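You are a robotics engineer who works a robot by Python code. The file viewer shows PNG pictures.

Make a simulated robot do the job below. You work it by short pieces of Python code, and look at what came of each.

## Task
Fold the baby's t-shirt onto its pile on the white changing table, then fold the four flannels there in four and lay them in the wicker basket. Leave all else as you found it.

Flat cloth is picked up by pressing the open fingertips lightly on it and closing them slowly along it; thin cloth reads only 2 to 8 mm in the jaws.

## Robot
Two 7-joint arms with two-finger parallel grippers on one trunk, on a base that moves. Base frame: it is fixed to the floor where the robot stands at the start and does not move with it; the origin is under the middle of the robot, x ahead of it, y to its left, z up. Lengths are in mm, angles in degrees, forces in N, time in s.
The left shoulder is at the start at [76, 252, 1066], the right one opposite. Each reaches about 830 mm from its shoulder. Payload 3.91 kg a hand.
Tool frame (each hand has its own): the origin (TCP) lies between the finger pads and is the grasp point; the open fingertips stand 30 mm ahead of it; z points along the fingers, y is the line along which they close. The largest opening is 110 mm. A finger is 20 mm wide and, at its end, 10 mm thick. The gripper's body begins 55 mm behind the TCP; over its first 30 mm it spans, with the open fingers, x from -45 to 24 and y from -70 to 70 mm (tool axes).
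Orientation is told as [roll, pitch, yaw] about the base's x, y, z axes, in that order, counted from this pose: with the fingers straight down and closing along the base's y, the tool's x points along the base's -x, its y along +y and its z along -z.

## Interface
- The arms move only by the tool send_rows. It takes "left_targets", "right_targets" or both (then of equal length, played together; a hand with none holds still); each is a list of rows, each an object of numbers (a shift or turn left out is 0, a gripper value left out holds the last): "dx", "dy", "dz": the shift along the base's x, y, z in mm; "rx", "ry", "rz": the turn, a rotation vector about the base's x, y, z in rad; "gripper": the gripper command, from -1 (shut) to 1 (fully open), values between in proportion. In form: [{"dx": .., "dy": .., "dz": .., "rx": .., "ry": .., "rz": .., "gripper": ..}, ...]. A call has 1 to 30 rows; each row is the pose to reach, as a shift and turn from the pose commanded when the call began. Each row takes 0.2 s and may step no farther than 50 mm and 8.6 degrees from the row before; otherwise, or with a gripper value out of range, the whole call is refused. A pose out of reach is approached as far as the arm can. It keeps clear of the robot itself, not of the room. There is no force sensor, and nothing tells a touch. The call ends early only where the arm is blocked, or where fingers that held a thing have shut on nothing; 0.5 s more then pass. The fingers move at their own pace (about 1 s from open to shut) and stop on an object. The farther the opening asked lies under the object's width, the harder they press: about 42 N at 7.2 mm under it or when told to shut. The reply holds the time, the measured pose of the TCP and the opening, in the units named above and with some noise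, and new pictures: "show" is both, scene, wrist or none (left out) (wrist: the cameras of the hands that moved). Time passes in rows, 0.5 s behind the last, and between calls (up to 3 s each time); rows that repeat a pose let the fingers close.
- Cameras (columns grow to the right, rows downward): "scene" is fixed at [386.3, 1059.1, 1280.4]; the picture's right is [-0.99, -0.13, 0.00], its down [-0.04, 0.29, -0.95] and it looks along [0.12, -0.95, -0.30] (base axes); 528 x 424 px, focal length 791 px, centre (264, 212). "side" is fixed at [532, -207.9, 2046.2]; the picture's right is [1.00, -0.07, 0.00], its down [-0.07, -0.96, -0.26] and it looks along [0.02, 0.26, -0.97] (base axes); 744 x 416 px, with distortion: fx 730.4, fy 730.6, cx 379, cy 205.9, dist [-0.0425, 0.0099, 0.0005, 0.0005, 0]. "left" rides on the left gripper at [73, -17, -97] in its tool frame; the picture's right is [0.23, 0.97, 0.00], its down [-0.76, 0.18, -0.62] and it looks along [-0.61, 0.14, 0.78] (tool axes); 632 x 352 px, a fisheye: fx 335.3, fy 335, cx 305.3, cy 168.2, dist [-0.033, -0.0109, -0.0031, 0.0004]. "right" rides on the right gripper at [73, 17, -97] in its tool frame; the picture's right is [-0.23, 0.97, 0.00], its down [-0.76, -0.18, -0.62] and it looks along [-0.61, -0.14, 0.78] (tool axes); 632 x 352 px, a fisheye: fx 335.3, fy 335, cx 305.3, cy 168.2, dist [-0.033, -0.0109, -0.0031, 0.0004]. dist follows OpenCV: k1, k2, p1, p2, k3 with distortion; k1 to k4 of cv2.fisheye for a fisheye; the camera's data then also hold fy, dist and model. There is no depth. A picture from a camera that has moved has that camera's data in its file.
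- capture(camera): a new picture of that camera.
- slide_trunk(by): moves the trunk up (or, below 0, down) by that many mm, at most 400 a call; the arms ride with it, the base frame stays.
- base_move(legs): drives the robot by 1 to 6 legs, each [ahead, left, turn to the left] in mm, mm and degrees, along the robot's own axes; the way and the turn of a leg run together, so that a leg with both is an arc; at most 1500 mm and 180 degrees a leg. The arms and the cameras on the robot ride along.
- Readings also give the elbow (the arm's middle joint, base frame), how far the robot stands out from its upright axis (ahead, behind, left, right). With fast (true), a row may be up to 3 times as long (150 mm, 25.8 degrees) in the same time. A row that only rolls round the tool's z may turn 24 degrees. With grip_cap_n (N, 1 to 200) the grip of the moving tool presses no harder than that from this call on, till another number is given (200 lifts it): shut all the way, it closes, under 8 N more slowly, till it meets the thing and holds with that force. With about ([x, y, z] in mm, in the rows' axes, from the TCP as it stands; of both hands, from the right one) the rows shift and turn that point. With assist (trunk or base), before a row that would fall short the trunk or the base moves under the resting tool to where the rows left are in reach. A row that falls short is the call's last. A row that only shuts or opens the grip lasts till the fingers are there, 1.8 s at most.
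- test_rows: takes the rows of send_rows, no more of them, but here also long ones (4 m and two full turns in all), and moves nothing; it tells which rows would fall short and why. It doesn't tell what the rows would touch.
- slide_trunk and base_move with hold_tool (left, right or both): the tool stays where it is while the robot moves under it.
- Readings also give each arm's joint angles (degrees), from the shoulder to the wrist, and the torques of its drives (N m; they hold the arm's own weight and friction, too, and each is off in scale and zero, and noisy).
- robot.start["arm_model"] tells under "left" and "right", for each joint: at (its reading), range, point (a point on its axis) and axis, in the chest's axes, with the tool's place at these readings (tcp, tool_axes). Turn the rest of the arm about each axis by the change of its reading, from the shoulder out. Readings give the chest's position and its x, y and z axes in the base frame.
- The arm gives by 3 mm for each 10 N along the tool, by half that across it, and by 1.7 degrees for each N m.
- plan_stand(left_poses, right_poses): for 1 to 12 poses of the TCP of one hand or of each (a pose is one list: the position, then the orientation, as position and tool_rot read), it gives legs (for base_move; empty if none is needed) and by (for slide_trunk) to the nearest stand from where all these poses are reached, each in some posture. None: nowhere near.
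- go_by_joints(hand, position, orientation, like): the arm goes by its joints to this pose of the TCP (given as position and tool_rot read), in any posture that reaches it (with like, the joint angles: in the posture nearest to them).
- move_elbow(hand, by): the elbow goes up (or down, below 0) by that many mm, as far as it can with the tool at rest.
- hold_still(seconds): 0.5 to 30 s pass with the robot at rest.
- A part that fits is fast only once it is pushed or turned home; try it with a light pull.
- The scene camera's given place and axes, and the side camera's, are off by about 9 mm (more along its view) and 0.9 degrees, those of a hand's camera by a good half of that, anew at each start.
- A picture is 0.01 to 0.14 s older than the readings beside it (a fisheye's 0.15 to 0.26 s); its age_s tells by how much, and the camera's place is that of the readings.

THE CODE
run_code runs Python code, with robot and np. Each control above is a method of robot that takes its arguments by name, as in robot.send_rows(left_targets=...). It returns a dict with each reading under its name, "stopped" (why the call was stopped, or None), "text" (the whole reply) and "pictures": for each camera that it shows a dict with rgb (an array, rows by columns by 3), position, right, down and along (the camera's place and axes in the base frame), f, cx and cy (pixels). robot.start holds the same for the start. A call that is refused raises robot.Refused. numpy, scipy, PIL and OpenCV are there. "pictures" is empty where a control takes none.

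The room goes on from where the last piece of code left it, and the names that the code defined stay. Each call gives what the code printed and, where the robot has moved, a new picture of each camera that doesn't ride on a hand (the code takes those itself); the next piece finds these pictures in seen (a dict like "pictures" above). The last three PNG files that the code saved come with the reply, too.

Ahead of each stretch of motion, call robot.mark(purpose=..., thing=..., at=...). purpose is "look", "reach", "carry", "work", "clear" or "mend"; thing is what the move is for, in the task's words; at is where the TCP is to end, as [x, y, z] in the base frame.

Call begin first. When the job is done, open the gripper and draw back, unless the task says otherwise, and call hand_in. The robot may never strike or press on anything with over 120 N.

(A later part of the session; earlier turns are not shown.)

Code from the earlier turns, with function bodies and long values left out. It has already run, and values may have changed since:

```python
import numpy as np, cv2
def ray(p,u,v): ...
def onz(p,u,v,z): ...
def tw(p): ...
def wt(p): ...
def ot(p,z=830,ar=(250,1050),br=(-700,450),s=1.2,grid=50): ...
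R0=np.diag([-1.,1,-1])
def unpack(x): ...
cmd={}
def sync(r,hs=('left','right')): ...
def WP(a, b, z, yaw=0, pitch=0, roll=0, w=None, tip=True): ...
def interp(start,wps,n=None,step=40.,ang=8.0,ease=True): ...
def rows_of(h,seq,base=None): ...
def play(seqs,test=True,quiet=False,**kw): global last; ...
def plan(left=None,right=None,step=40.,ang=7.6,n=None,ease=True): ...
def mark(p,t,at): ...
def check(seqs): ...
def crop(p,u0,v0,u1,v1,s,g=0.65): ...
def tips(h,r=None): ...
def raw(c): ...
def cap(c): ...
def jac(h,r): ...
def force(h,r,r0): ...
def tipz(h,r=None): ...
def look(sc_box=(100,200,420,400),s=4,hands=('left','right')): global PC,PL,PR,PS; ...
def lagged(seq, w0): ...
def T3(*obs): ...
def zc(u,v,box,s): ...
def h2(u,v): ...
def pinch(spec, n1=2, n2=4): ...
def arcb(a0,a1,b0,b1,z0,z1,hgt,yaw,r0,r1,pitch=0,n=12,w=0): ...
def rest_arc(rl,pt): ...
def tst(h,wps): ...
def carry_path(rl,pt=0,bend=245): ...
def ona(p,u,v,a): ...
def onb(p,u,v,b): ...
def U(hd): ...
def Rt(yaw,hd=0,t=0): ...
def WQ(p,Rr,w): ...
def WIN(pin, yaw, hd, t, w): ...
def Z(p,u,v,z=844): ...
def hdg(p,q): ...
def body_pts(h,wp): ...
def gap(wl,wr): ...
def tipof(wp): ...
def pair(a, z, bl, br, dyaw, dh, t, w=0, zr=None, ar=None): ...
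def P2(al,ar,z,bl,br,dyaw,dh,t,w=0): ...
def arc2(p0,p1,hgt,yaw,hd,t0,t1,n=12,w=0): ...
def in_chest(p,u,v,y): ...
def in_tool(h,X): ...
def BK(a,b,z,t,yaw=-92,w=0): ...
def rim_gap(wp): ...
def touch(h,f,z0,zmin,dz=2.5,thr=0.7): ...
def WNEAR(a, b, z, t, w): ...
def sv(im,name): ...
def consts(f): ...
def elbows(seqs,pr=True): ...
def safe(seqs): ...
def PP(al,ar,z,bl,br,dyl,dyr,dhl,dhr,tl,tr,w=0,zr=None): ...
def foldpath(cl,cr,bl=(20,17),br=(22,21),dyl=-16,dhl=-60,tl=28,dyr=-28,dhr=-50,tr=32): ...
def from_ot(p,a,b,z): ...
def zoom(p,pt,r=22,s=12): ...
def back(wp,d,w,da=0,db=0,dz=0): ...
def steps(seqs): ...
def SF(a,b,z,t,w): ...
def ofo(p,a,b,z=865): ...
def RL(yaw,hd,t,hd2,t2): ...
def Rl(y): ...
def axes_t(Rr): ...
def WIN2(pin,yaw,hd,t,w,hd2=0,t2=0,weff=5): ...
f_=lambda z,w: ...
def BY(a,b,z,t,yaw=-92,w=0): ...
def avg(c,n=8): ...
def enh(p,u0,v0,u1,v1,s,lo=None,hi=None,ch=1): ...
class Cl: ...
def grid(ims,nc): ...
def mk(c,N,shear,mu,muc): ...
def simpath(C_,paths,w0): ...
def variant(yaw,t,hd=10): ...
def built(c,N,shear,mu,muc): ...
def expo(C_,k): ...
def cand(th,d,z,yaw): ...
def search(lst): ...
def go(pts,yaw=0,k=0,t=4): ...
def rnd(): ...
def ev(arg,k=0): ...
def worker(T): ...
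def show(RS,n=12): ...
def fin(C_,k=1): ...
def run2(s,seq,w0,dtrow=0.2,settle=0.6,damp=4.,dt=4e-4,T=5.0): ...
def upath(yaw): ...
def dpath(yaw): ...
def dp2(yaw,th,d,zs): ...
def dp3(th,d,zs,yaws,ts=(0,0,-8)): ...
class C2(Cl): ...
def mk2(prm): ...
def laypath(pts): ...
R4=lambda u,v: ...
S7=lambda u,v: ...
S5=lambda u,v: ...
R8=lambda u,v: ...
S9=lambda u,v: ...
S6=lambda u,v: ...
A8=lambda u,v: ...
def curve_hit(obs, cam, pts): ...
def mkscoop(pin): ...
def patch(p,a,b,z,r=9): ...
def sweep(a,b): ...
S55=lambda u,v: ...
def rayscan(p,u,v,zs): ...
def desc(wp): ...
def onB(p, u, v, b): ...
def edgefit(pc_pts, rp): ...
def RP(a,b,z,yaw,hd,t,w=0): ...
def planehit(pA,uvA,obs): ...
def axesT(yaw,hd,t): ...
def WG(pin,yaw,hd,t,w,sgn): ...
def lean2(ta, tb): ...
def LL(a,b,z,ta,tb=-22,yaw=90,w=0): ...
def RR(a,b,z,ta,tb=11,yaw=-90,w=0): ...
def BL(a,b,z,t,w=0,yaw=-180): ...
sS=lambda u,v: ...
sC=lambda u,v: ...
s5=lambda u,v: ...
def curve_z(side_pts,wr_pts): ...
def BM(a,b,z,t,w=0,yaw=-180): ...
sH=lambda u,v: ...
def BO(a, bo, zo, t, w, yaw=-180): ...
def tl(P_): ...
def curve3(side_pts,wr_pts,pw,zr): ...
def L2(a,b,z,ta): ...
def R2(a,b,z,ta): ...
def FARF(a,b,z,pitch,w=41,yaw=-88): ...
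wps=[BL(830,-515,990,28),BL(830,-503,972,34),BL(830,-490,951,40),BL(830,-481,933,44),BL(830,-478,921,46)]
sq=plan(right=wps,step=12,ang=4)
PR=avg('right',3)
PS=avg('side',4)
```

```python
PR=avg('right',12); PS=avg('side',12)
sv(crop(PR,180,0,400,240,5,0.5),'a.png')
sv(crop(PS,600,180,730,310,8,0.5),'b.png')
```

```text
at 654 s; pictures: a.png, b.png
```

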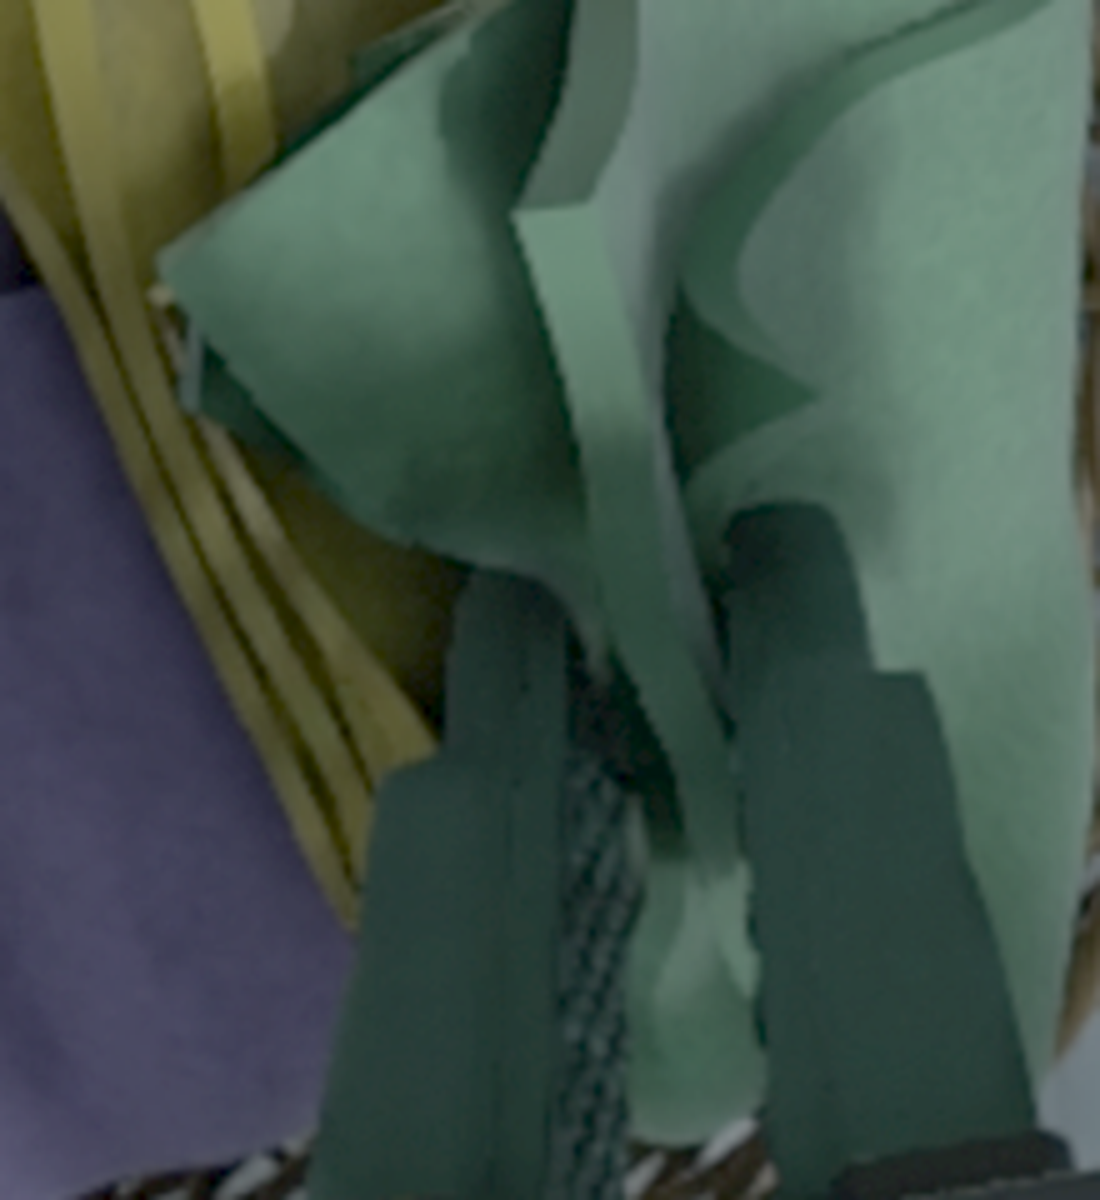

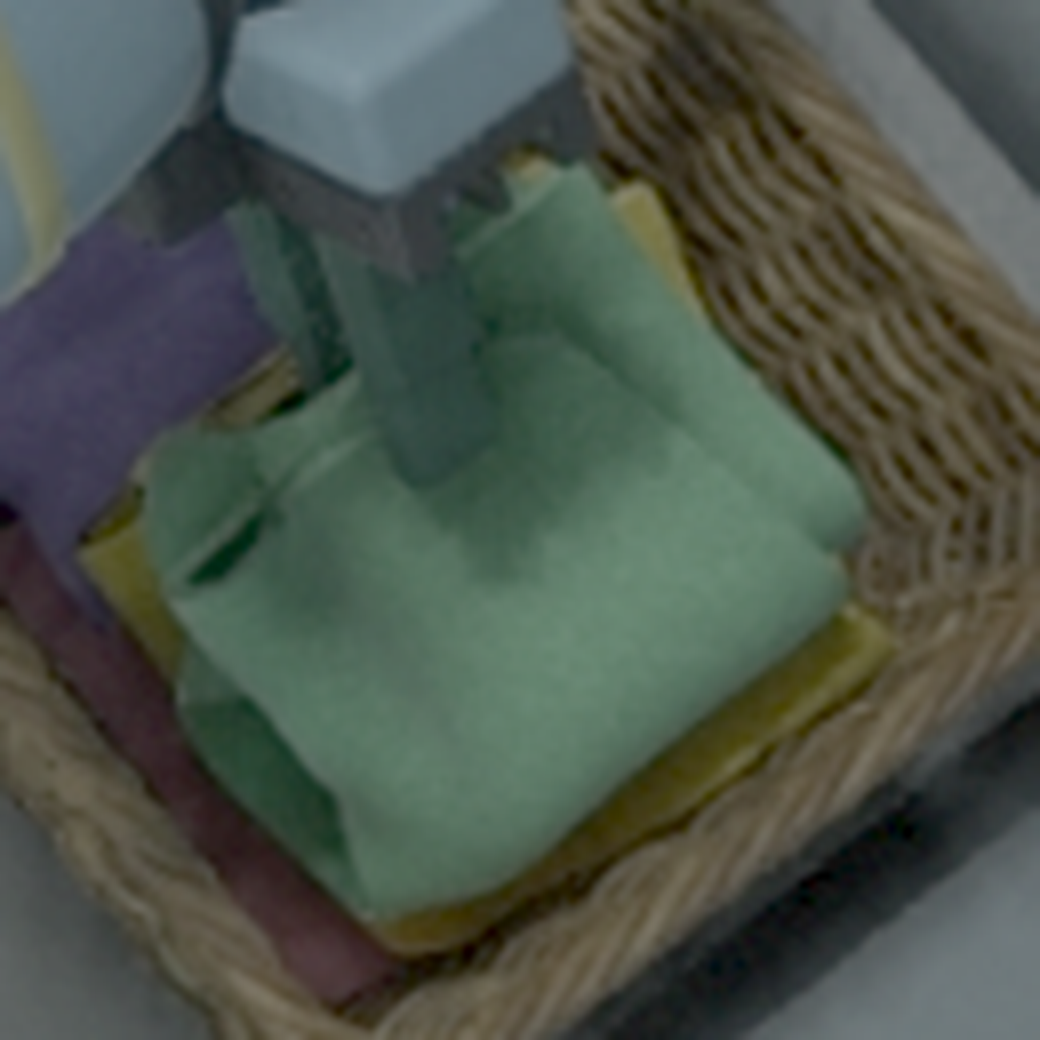

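```python
w0=cmd['right']
seq=lagged([back(w0,d,w,0,db,dz) for d,w,db,dz in [(1,15,0,0),(4,20,0,0),(7,25,0,0),(10,30,0,0),(14,35,1,-1),(19,39,3,-2),(26,42,5,-3),(35,42,6,-4),(46,42,6,-3),(58,42,5,0),(68,42,3,4)]],0)
sq={'right':seq}; steps(sq); safe(sq); print([rim_gap(w) for w in seq]); print(tipof(seq[-1]))
assert min(rim_gap(w) for w in seq)>=8
mark('clear','green flannel',seq[-1])
try:
    play(sq)
except RuntimeError as e:
    print('ERR',e)
PR=avg('right',6); PS=avg('side',8)
sv(crop(PR,0,0,632,352,2,0.6),'a.png')
sv(ot(PS,920,(700,980),(-610,-320),3.2,20),'b.png')
```

```text
right 12 max step 13.7 ang 0.0
[21, 19, 18, 17, 15, 13, 13, 18, 28, 42, 52, 52]
[ 830.         -426.08489358  972.23676919]
 t=656.5 stop=None
  left: T[627.8, 269.6, 1103.7] w=109.8 q=[153, 48, -93, 99, -57, 95, -38] el=[421, 525, 1190] tq=[19.88, -3.16, 9.16, -2.31, 0.11, -0.09]
  right: T[830.2, -404.3, 993.4] w=42.2 q=[143, 33, -122, 60, -107, 101, 22] el=[538, -364, 1154] tq=[19.15, -2.82, 5.13, -2.75, -0.61, 0.3]
at 657 s; pictures: scene, side, a.png, b.png
```

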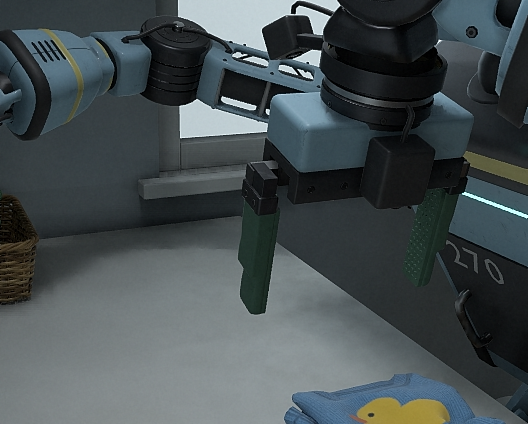

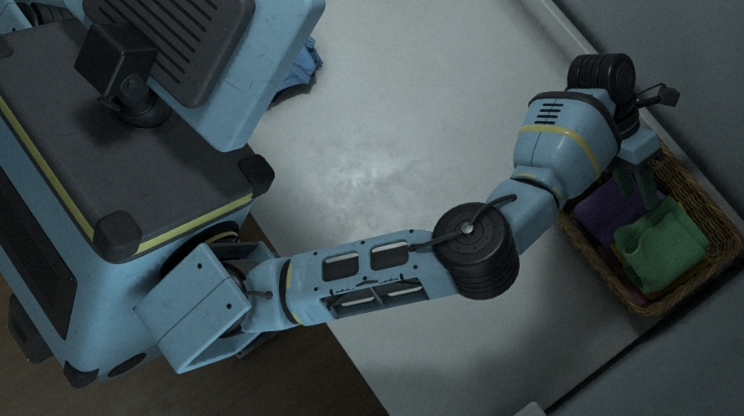

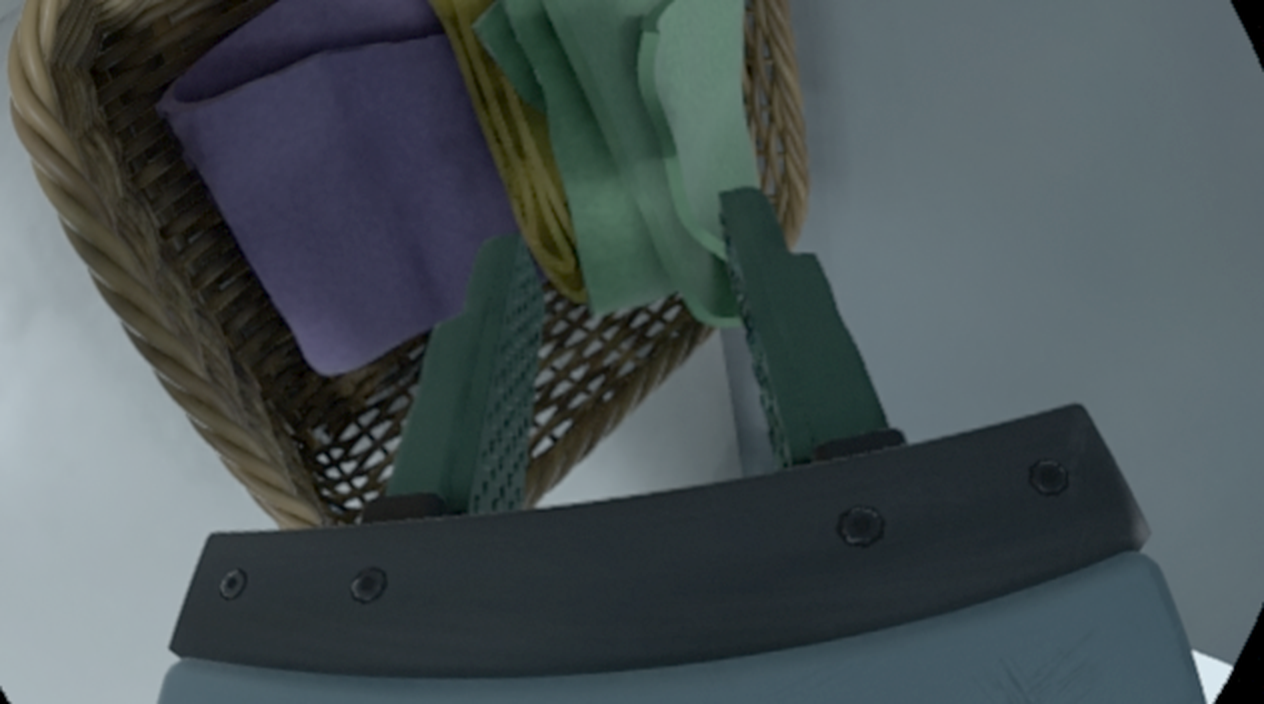

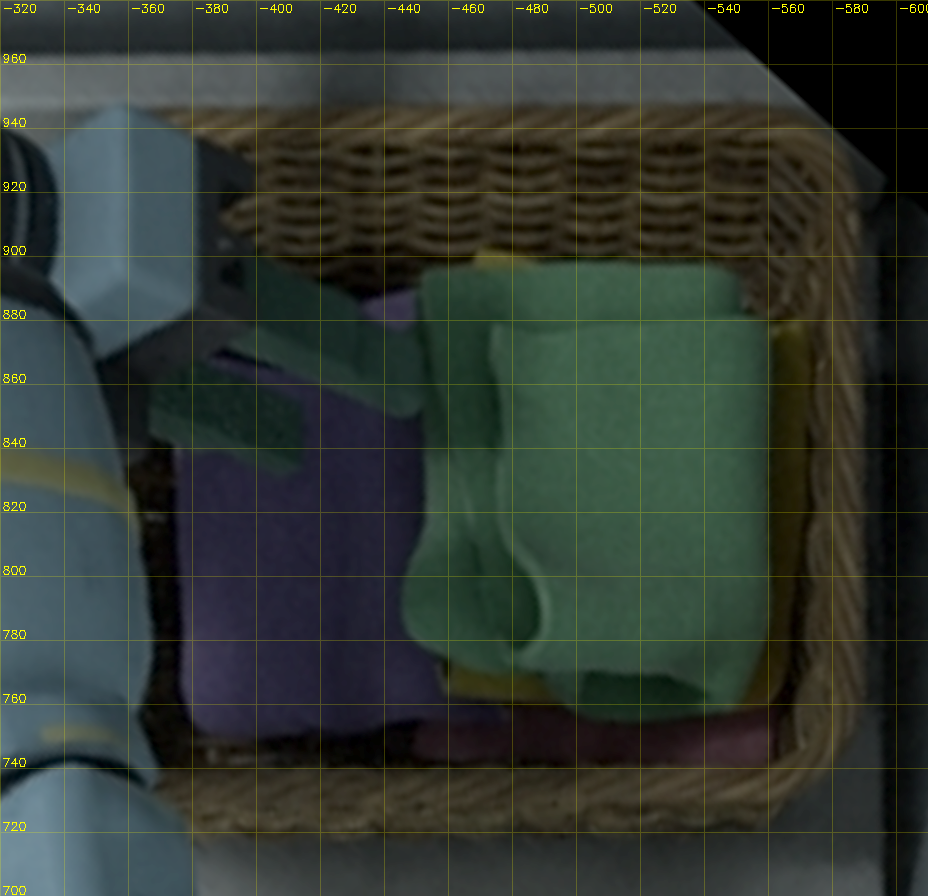

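```python
PR=avg('right',12); PS=avg('side',12); PC=avg('scene',6)
sv(crop(PR,210,0,420,190,5.5,0.55),'a.png')
sv(crop(PS,600,180,730,310,8,0.5),'b.png')
```

```text
at 657 s; pictures: a.png, b.png
```

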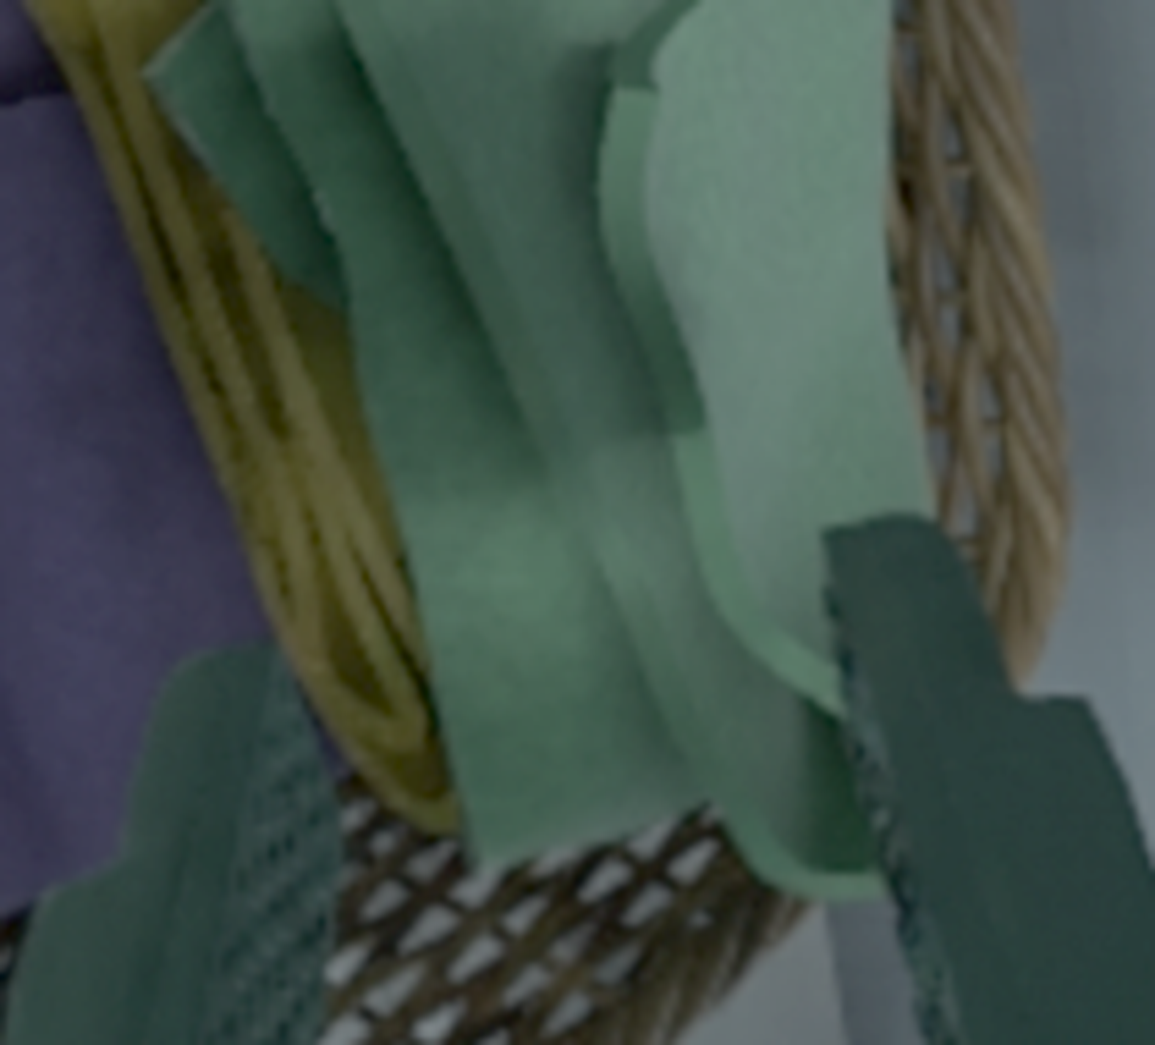

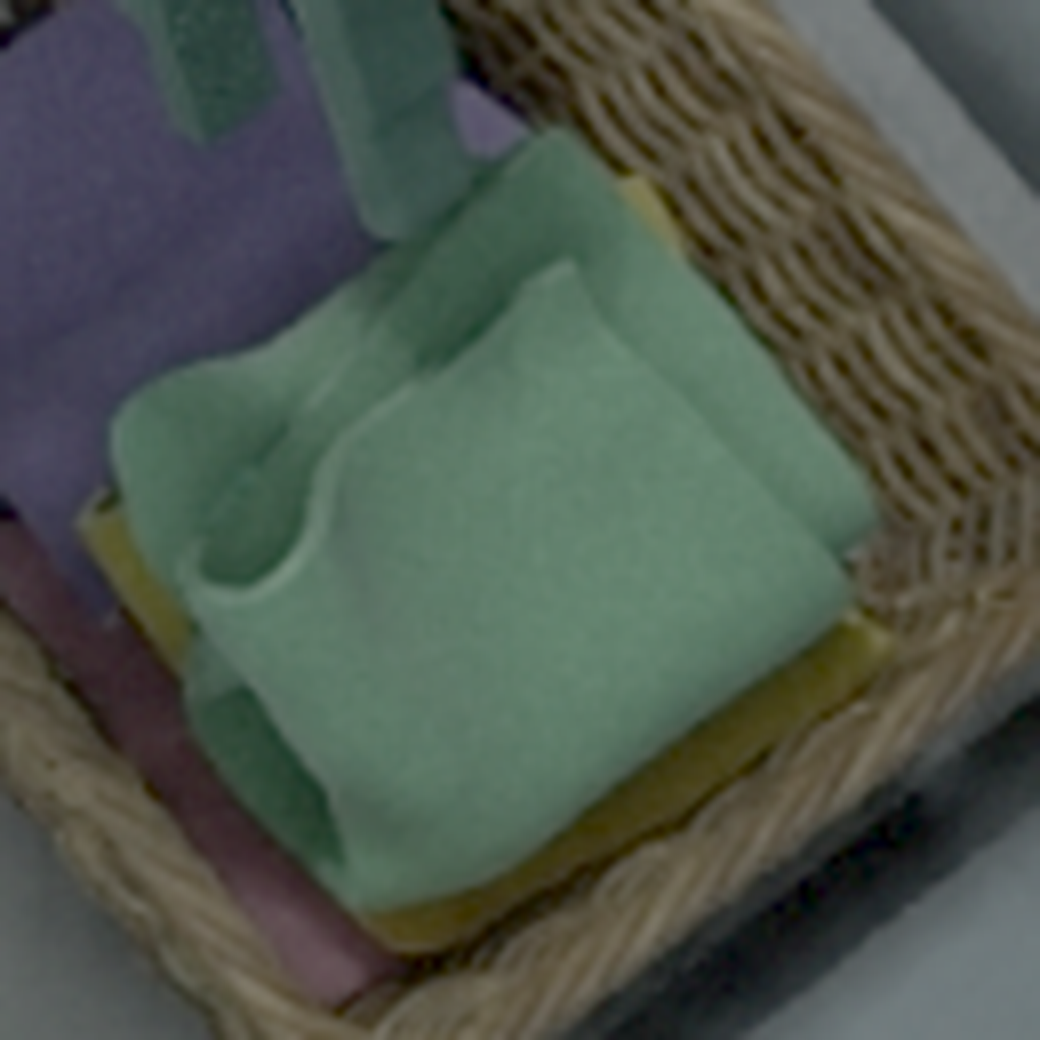

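```python
R_=lambda u,v:(PR,210+u/5.5,v/5.5)
S_=lambda u,v:(PS,600+u/8,180+v/8)
print('top corner'); T3(R_(640,85),S_(570,262))
print('loop near'); T3(R_(830,890),S_(205,592))
print('loop top'); T3(R_(790,670),S_(320,510))
print('top edge mid'); T3(R_(695,432),S_(400,395))
print('lower near corner'); T3(R_(480,865),S_(115,430))
for z in (903,908): print('l1 corner',wt(onz(*R_(148,73),z)).round())
for z in (912,920): print('l3 corner',wt(onz(*S_(552,130),z)).round())
print('yellow near corner'); T3(R_(440,828),S_(80,522))
```

```text
top corner
[ 864.3 -474.6  947.6] [1.3, 1.3]
loop near
[ 761.6 -480.9  949.2] [4.3, 4.3]
loop top
[ 791.8 -482.5  946.3] [3.2, 3.2]
top edge mid
[ 822.9 -476.3  942.2] [0.4, 0.4]
lower near corner
[ 779.  -447.4  923.8] [2.8, 2.8]
l1 corner [ 875. -449.  903.]
l1 corner [ 876. -446.  908.]
l3 corner [ 897. -453.  912.]
l3 corner [ 894. -453.  920.]
yellow near corner
[ 769.6 -457.9  902.2] [2.7, 2.7]
at 657 s; pictures: none, as the robot has not moved
```

```python
for u,v in [(890,20),(885,200),(905,350),(930,490)]:
    o,d=ray(*R_(u,v)); O=wt(o); D=wt(o+d*100)-O
    print((u,v),[ (O+D*(b-O[1])/D[1]).round(0).tolist() for b in (-510,-530,-545)])
print('cam',O.round())
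# l3 edge and l2 edge by crossing wrist rays with the side camera's outline b
for nm,pts,b in (('l3',[(335,10),(440,240),(560,460),(700,790)],-452),('l2',[(235,20),(335,240),(400,540),(470,850)],-446)):
    out=[]
    for u,v in pts:
        o,d=ray(*R_(u,v)); O=wt(o); D=wt(o+d*100)-O
        out.append((O+D*(b-O[1])/D[1]).round(0).tolist())
    print(nm,out)
sv(crop(PC,0,150,100,320,6,0.55),'a.png')
```

```text
(890, 20) [[861.0, -510.0, 952.0], [855.0, -530.0, 938.0], [851.0, -545.0, 928.0]]
(885, 200) [[838.0, -510.0, 947.0], [830.0, -530.0, 933.0], [824.0, -545.0, 922.0]]
(905, 350) [[819.0, -510.0, 947.0], [808.0, -530.0, 932.0], [800.0, -545.0, 921.0]]
(930, 490) [[800.0, -510.0, 947.0], [787.0, -530.0, 933.0], [777.0, -545.0, 922.0]]
cam [ 905. -344. 1069.]
l3 [[879.0, -452.0, 932.0], [855.0, -452.0, 938.0], [832.0, -452.0, 947.0], [795.0, -452.0, 956.0]]
l2 [[880.0, -446.0, 925.0], [857.0, -446.0, 930.0], [822.0, -446.0, 926.0], [778.0, -446.0, 921.0]]
at 657 s; pictures: a.png
```

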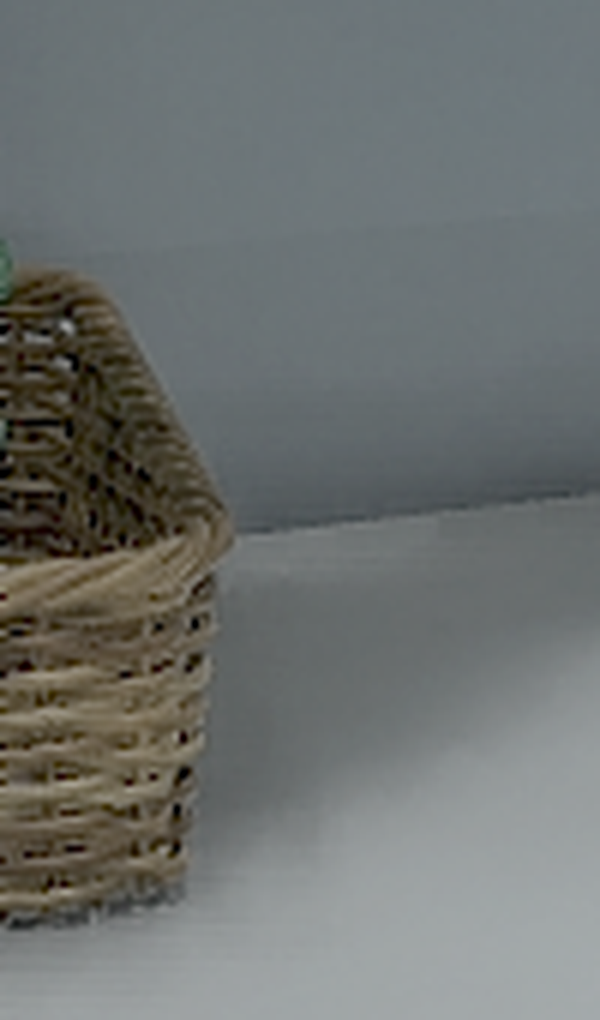

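```python
wps=[BL(829,-468,982,35,30),BL(828,-498,968,24,20),BL(828,-502,945,20,20),BL(828,-500,927,20,20),BL(828,-495,914,20,20)]
sq=plan(right=wps,step=16,ang=5); steps(sq); safe(sq); check(sq)
print([rim_gap(w) for w in sq['right']])
assert min(rim_gap(w) for w in sq['right'])>=8
mark('work','green flannel',wps[-1])
play(sq)
PR1=avg('right',4); PS1=avg('side',4)
sv(crop(PR1,0,0,632,352,2,0.6),'a.png')
sv(crop(PS1,600,180,730,310,8,0.5),'b.png')
```

```text
right 9 max step 18.4 ang 5.2
right 9 err 0.0 q [137, 43, -113, 46, -93, 90, 4] elbow b -410.0 -372.0 z 1120.0 end [ 520. -410. 1120.]
every row is in reach
[61, 70, 80, 89, 78, 64, 54, 51, 55]
 t=658.8 stop=None
  left: T[627.4, 270.0, 1103.8] w=109.8 q=[153, 48, -93, 99, -57, 95, -38] el=[421, 525, 1190] tq=[19.69, -3.67, 8.57, -2.26, 0.1, -0.16]
  right: T[828.2, -484.7, 944.4] w=18.6 q=[136, 43, -112, 46, -94, 90, 4] el=[520, -410, 1119] tq=[15.8, -1.92, 3.79, -0.91, -0.01, -0.1]
at 659 s; pictures: scene, side, a.png, b.png
```

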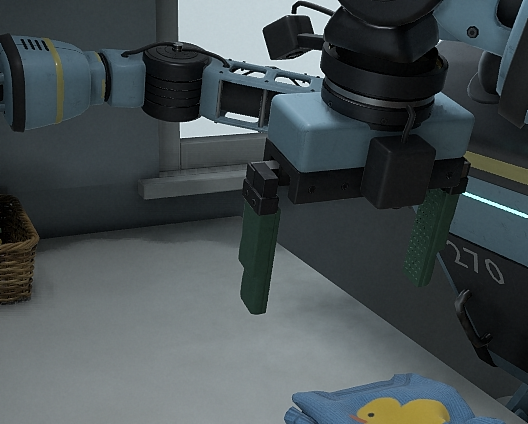

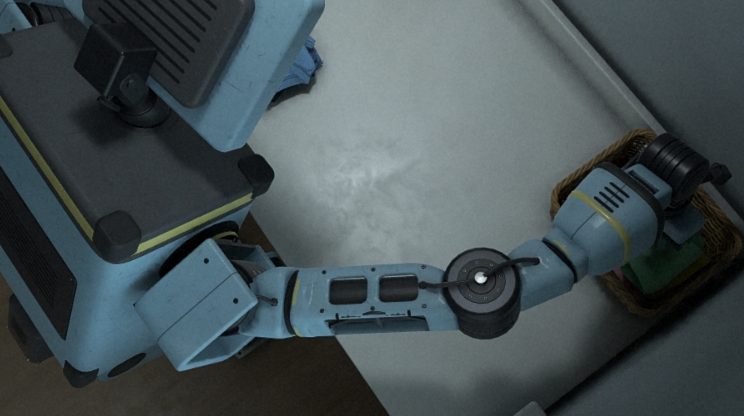

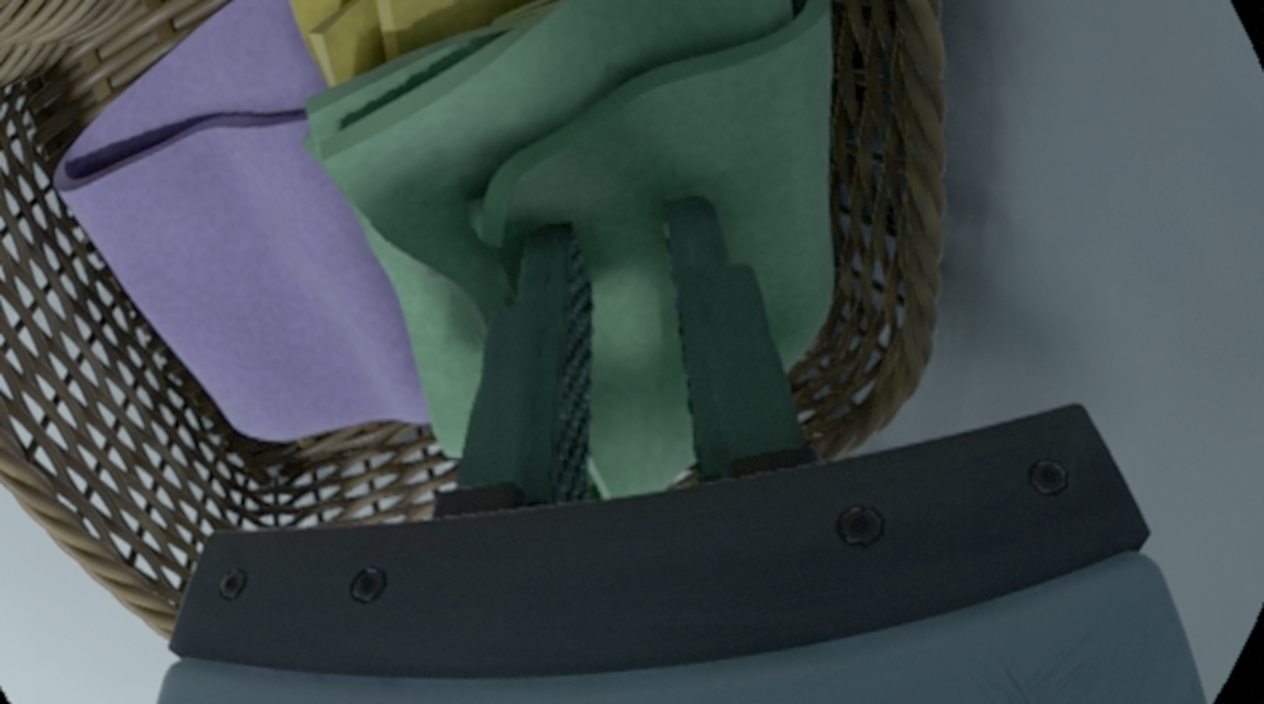

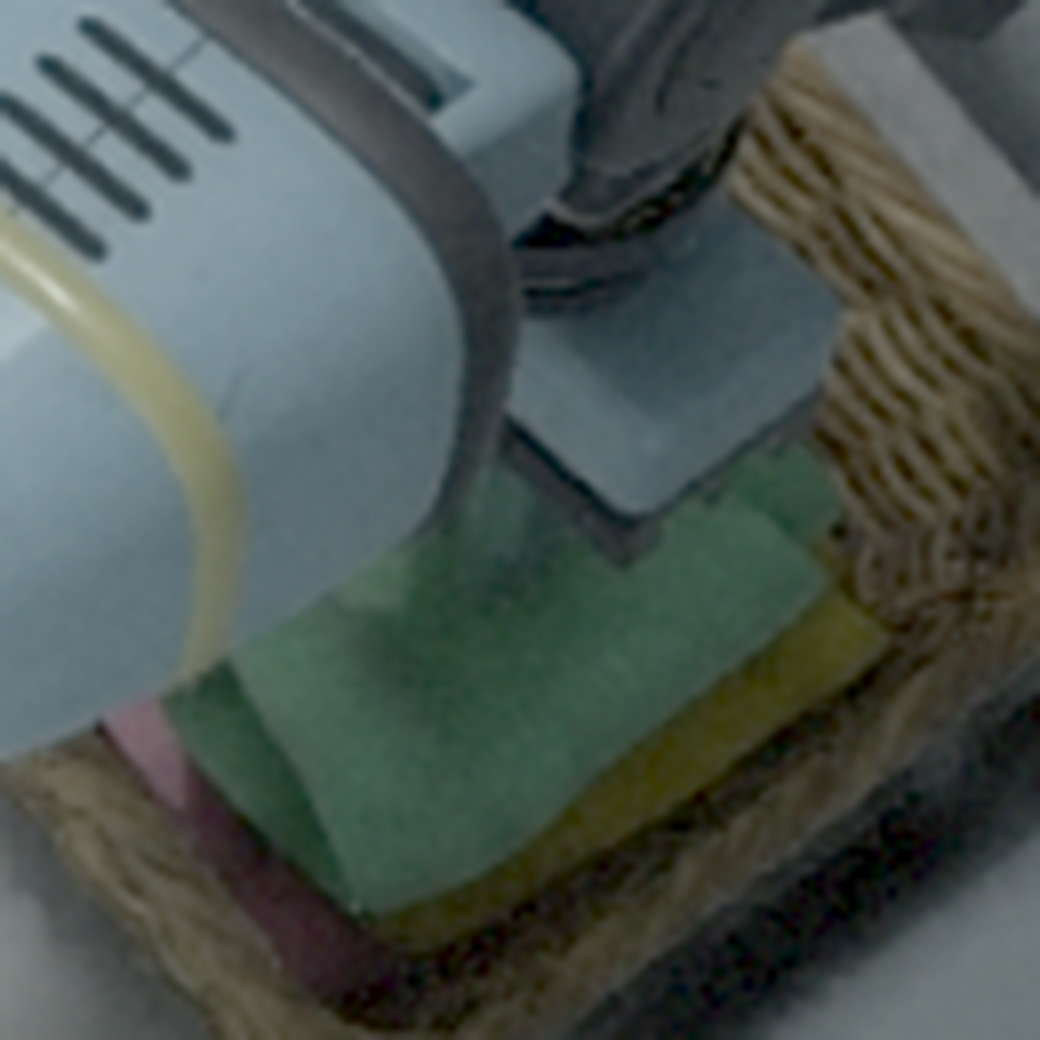

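```python
wps=[BL(828,-494,932,20,20),BL(828,-488,962,24,22),BL(826,-462,988,34,34),BL(822,-425,1000,38,50)]
sq=plan(right=wps,step=16,ang=5); steps(sq); safe(sq)
mark('clear','green flannel',wps[-1])
play(sq)
PR=avg('right',10); PS=avg('side',10)
sv(crop(PR,100,0,480,230,3.3,0.6),'a.png')
sv(crop(PS,600,180,730,310,8,0.5),'b.png')
sv(ot(PS,920,(700,980),(-610,-320),3.2,20),'c.png')
```

```text
right 8 max step 18.9 ang 4.6
 t=661.0 stop=None
  left: T[627.7, 269.7, 1103.8] w=109.8 q=[153, 48, -93, 99, -57, 95, -38] el=[421, 525, 1190] tq=[20.08, -2.76, 8.51, -2.89, 0.15, -0.14]
  right: T[821.8, -406.9, 1024.2] w=49.8 q=[146, 36, -119, 60, -102, 102, 18] el=[525, -378, 1169] tq=[18.18, -3.46, 5.11, -3.03, -0.5, 0.13]
at 661 s; pictures: scene, side, a.png, b.png, c.png
```

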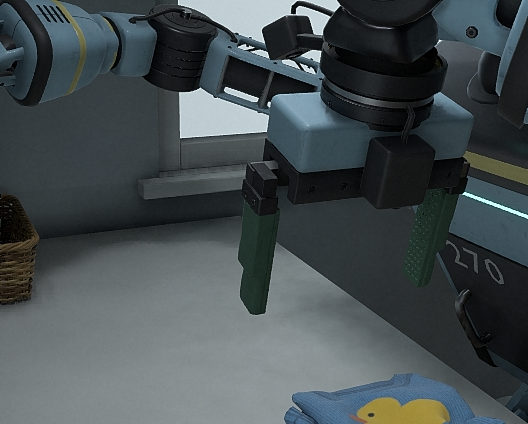

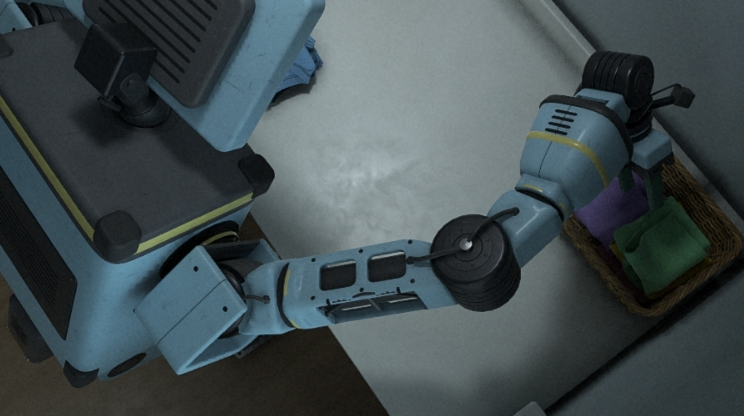

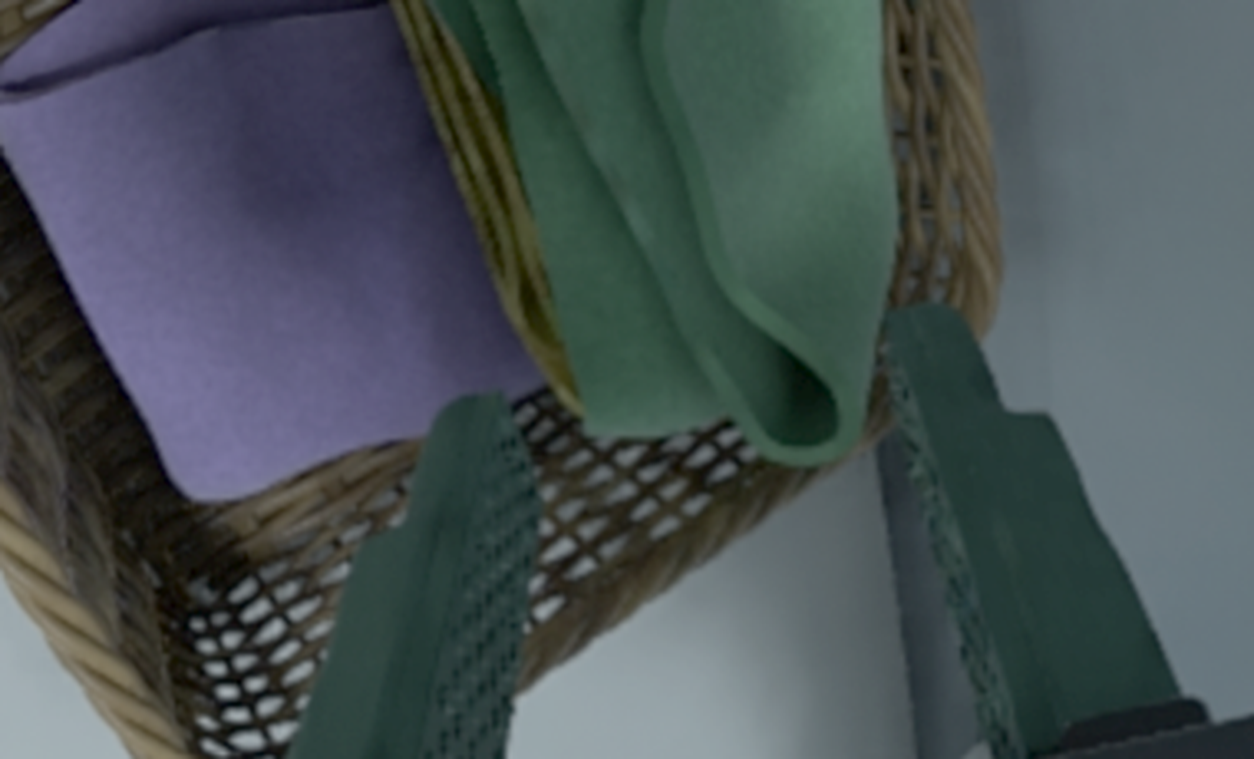

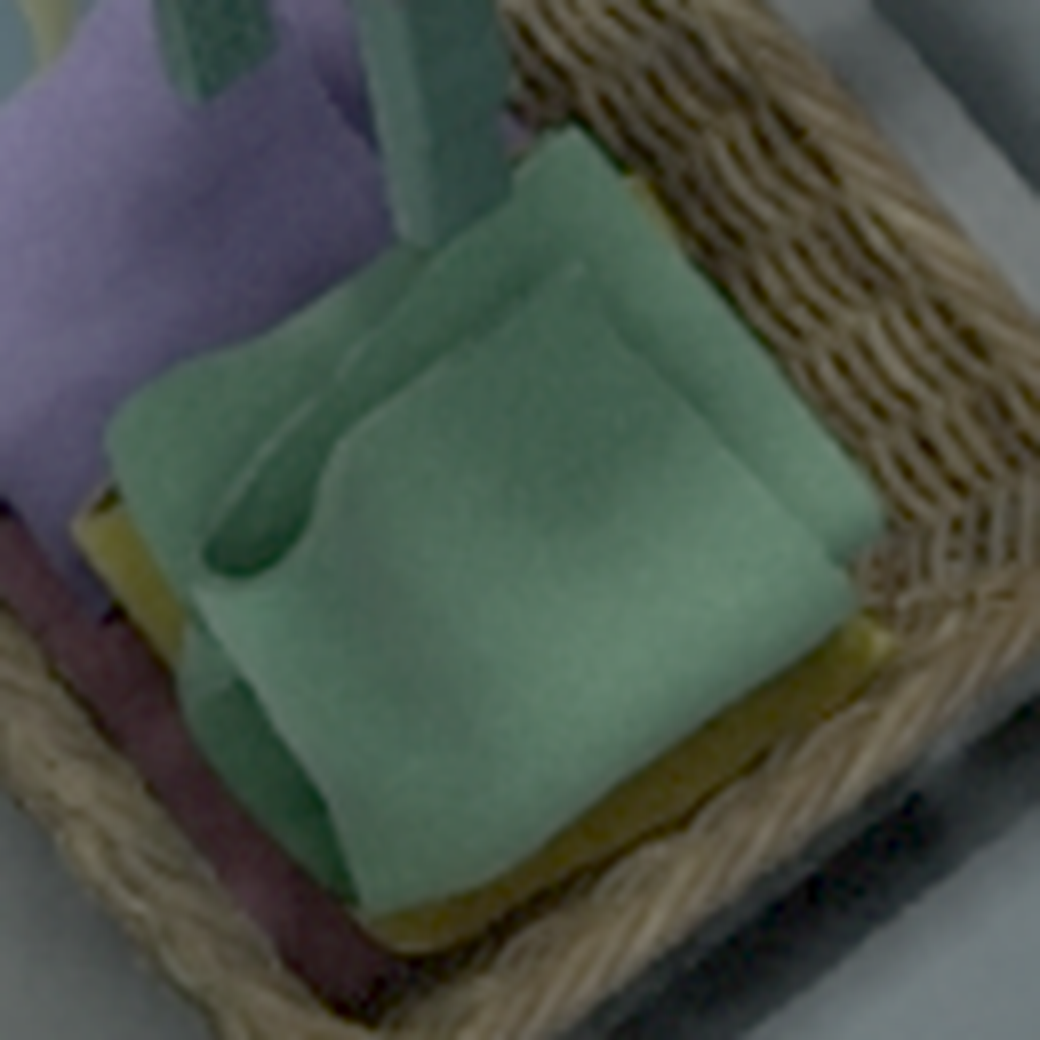

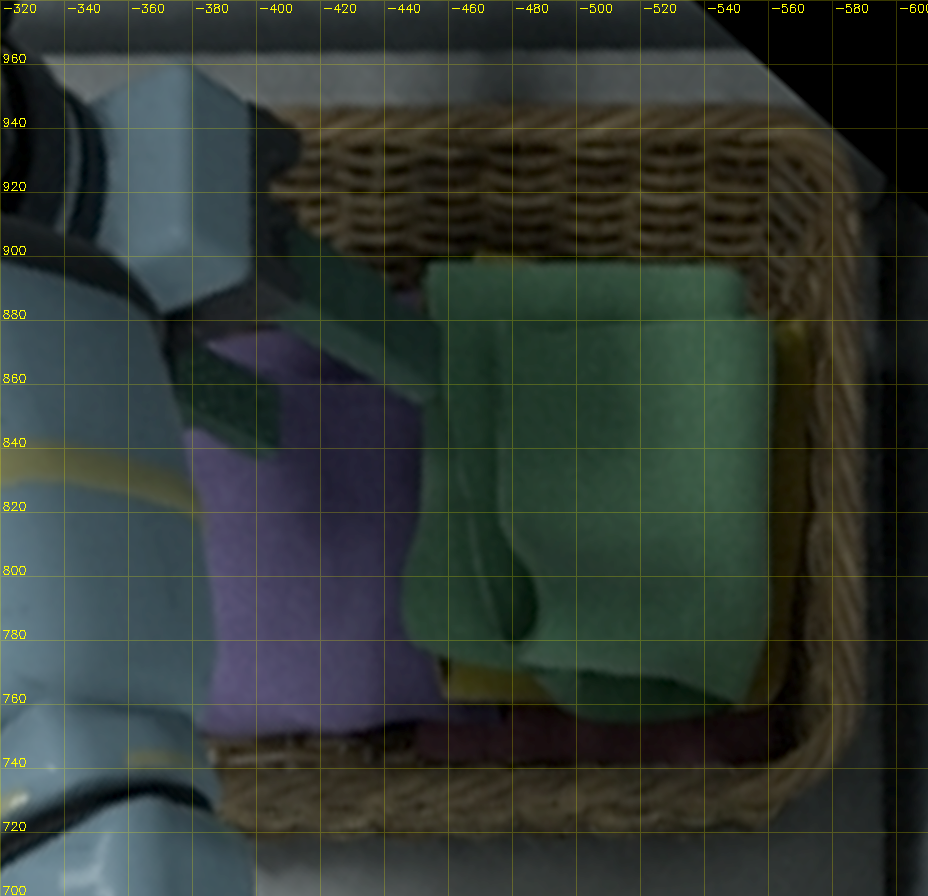

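```python
R_=lambda u,v:(PR,100+u/3.3,v/3.3)
S_=lambda u,v:(PS,600+u/8,180+v/8)
print('loop near'); T3(R_(815,458),S_(215,582))
print('loop top'); T3(R_(790,335),S_(312,520))
print('bend'); T3(R_(728,285),S_(340,445))
print('lower near corner'); T3(R_(588,432),S_(108,440))
print('yellow near corner'); T3(R_(578,410),S_(76,522))
for nm,pts,b in (('top',[(650,30),(685,150)],-470),('l2',[(475,5),(510,130),(550,280)],-444)):
    out=[]
    for u,v in pts:
        o,d=ray(*R_(u,v)); O=wt(o); D=wt(o+d*100)-O
        out.append((O+D*(b-O[1])/D[1]).round(0).tolist())
    print(nm,out)
```

```text
loop near
[ 763.4 -480.7  953.6] [3.7, 3.7]
loop top
[ 789.5 -483.7  947.7] [2.2, 2.2]
bend
[ 804.9 -475.1  943.3] [2.9, 2.9]
lower near corner
[ 777.6 -447.2  920.6] [3.7, 3.7]
yellow near corner
[ 770.1 -456.6  898.4] [3.5, 3.5]
top [[858.0, -470.0, 942.0], [834.0, -470.0, 944.0]]
l2 [[872.0, -444.0, 931.0], [847.0, -444.0, 929.0], [815.0, -444.0, 926.0]]
at 661 s; pictures: none, as the robot has not moved
```

```python
PR=avg('right',24)
sv(crop(PR,205,0,305,140,8,0.4),'a.png')
sv(crop(PR1,130,0,330,240,4.5,0.5),'b.png')
print(robot.start['arm_model']['right'].keys() if isinstance(robot.start['arm_model']['right'],dict) else type(robot.start['arm_model']['right']))
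try:
    print([j['range'] for j in robot.start['arm_model']['right']['joints']])
except Exception as e: print(e)
```

```text
dict_keys(['at', 'range', 'point', 'axis', 'slides', 'tcp', 'tool_axes'])
'joints'
at 661 s; pictures: a.png, b.png
```

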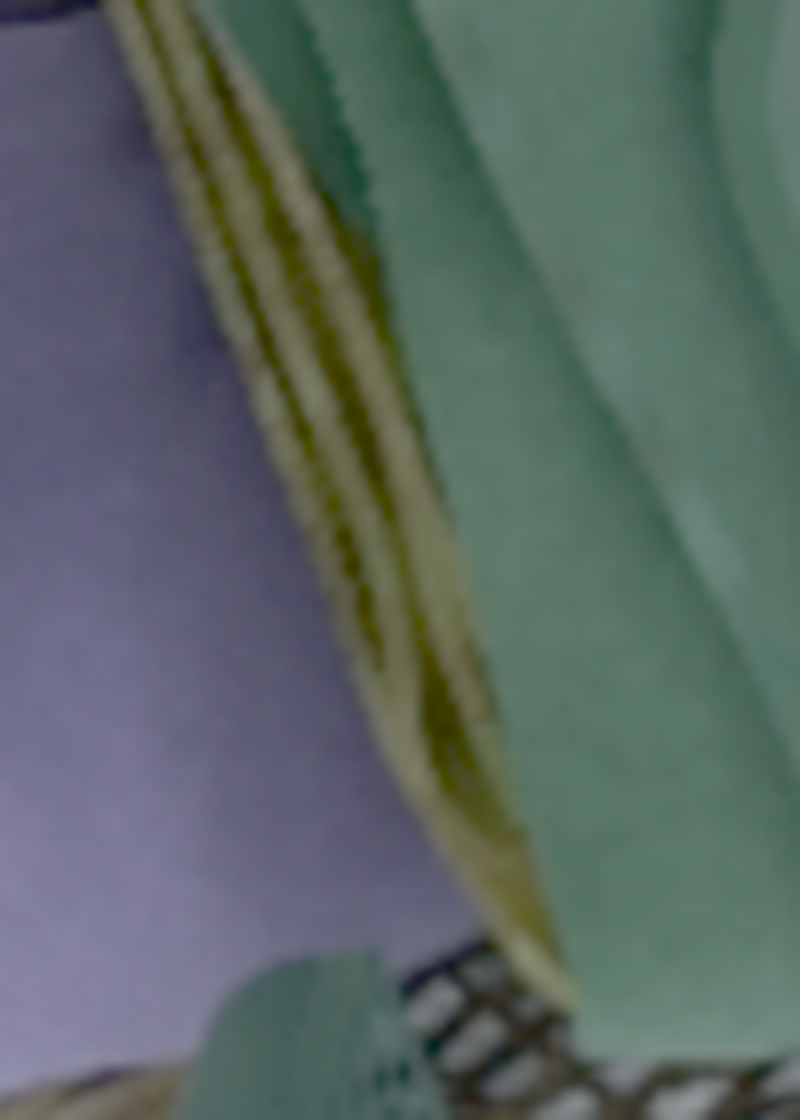

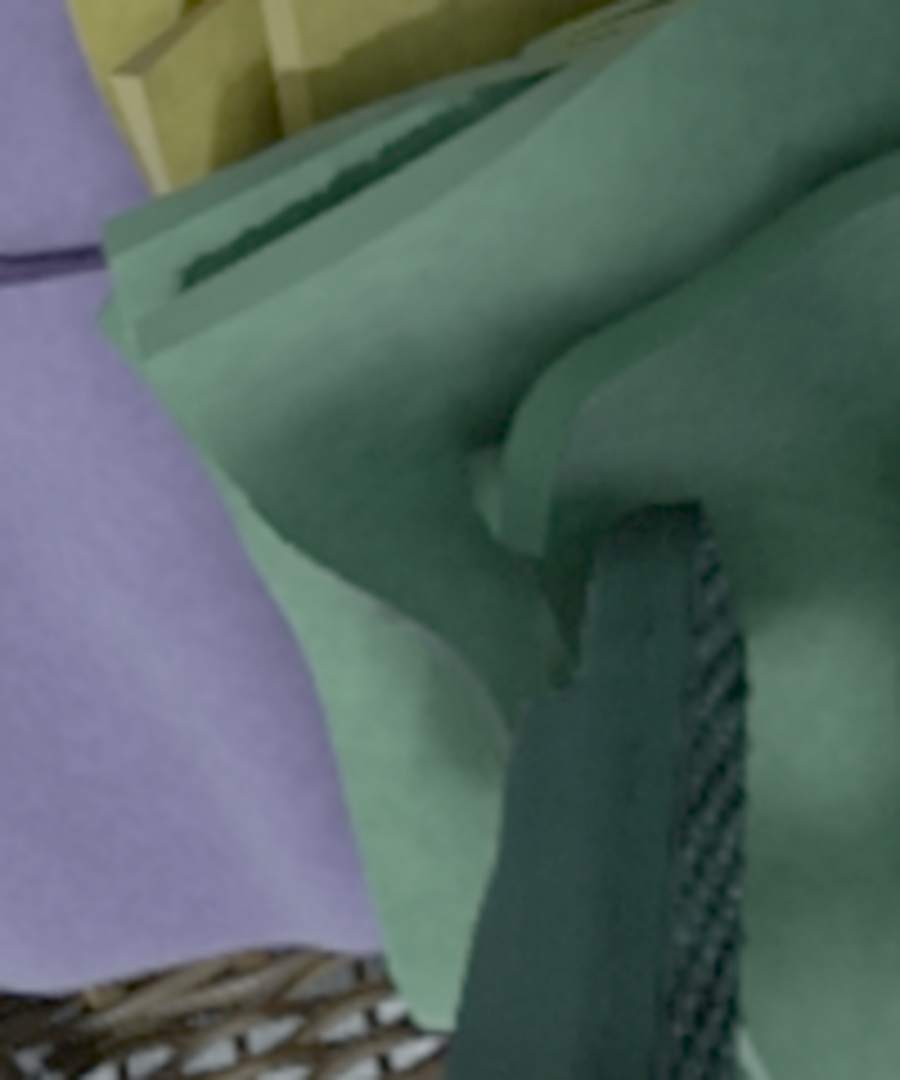

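```python
print(robot.start['arm_model']['right']['range'])
for b,z,t in [(-385,985,55),(-370,980,62),(-350,985,70),(-330,975,55),(-400,975,65)]:
    wp=BL(828,b,z,t,60)
    M=wp[1].as_matrix()@R0; c=wt(tw(wp[0])+M@np.array([73,17,-97.]))
    el=np.degrees(np.arctan2(c[2]-926,c[1]+446))
    sq=plan(right=[wp],step=20,ang=5)
    print(b,z,t,'cam',c.round(),'elev',round(el),'gap',min(rim_gap(w) for w in sq['right'])); check(sq)
```

```text
[[-66.0, 170.0], [-23.0, 147.0], [-147.0, 147.0], [2.0, 144.0], [-164.0, 164.0], [-115.0, 115.0], [-172.0, 172.0]]
-385 985 55 cam [ 901. -291. 1072.] elev 43 gap 24
right 4 err 0.0 q [143, 27, -124, 62, -110, 106, 27] elbow b -368.0 -332.0 z 1159.0 end [ 551. -332. 1159.]
every row is in reach
-370 980 62 cam [ 901. -266. 1055.] elev 36 gap 12
right 5 err 0.0 q [141, 23, -127, 62, -112, 109, 30] elbow b -368.0 -312.0 z 1152.0 end [ 560. -312. 1152.]
every row is in reach
-350 985 70 cam [ 901. -236. 1044.] elev 29 gap 12
right 7 err 0.0 q [140, 19, -130, 61, -115, 112, 32] elbow b -369.0 -286.0 z 1146.0 end [ 568. -286. 1146.]
every row is in reach
-330 975 55 cam [ 901. -236. 1062.] elev 33 gap 19
right 6 err 0.0 q [141, 21, -123, 61, -107, 109, 31] elbow b -369.0 -299.0 z 1154.0 end [ 563. -299. 1154.]
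every row is in reach
-400 975 65 cam [ 901. -292. 1044.] elev 37 gap 20
right 6 err 0.0 q [141, 26, -129, 63, -115, 107, 30] elbow b -371.0 -325.0 z 1147.0 end [ 557. -325. 1147.]
every row is in reach
at 661 s; pictures: scene, side
```

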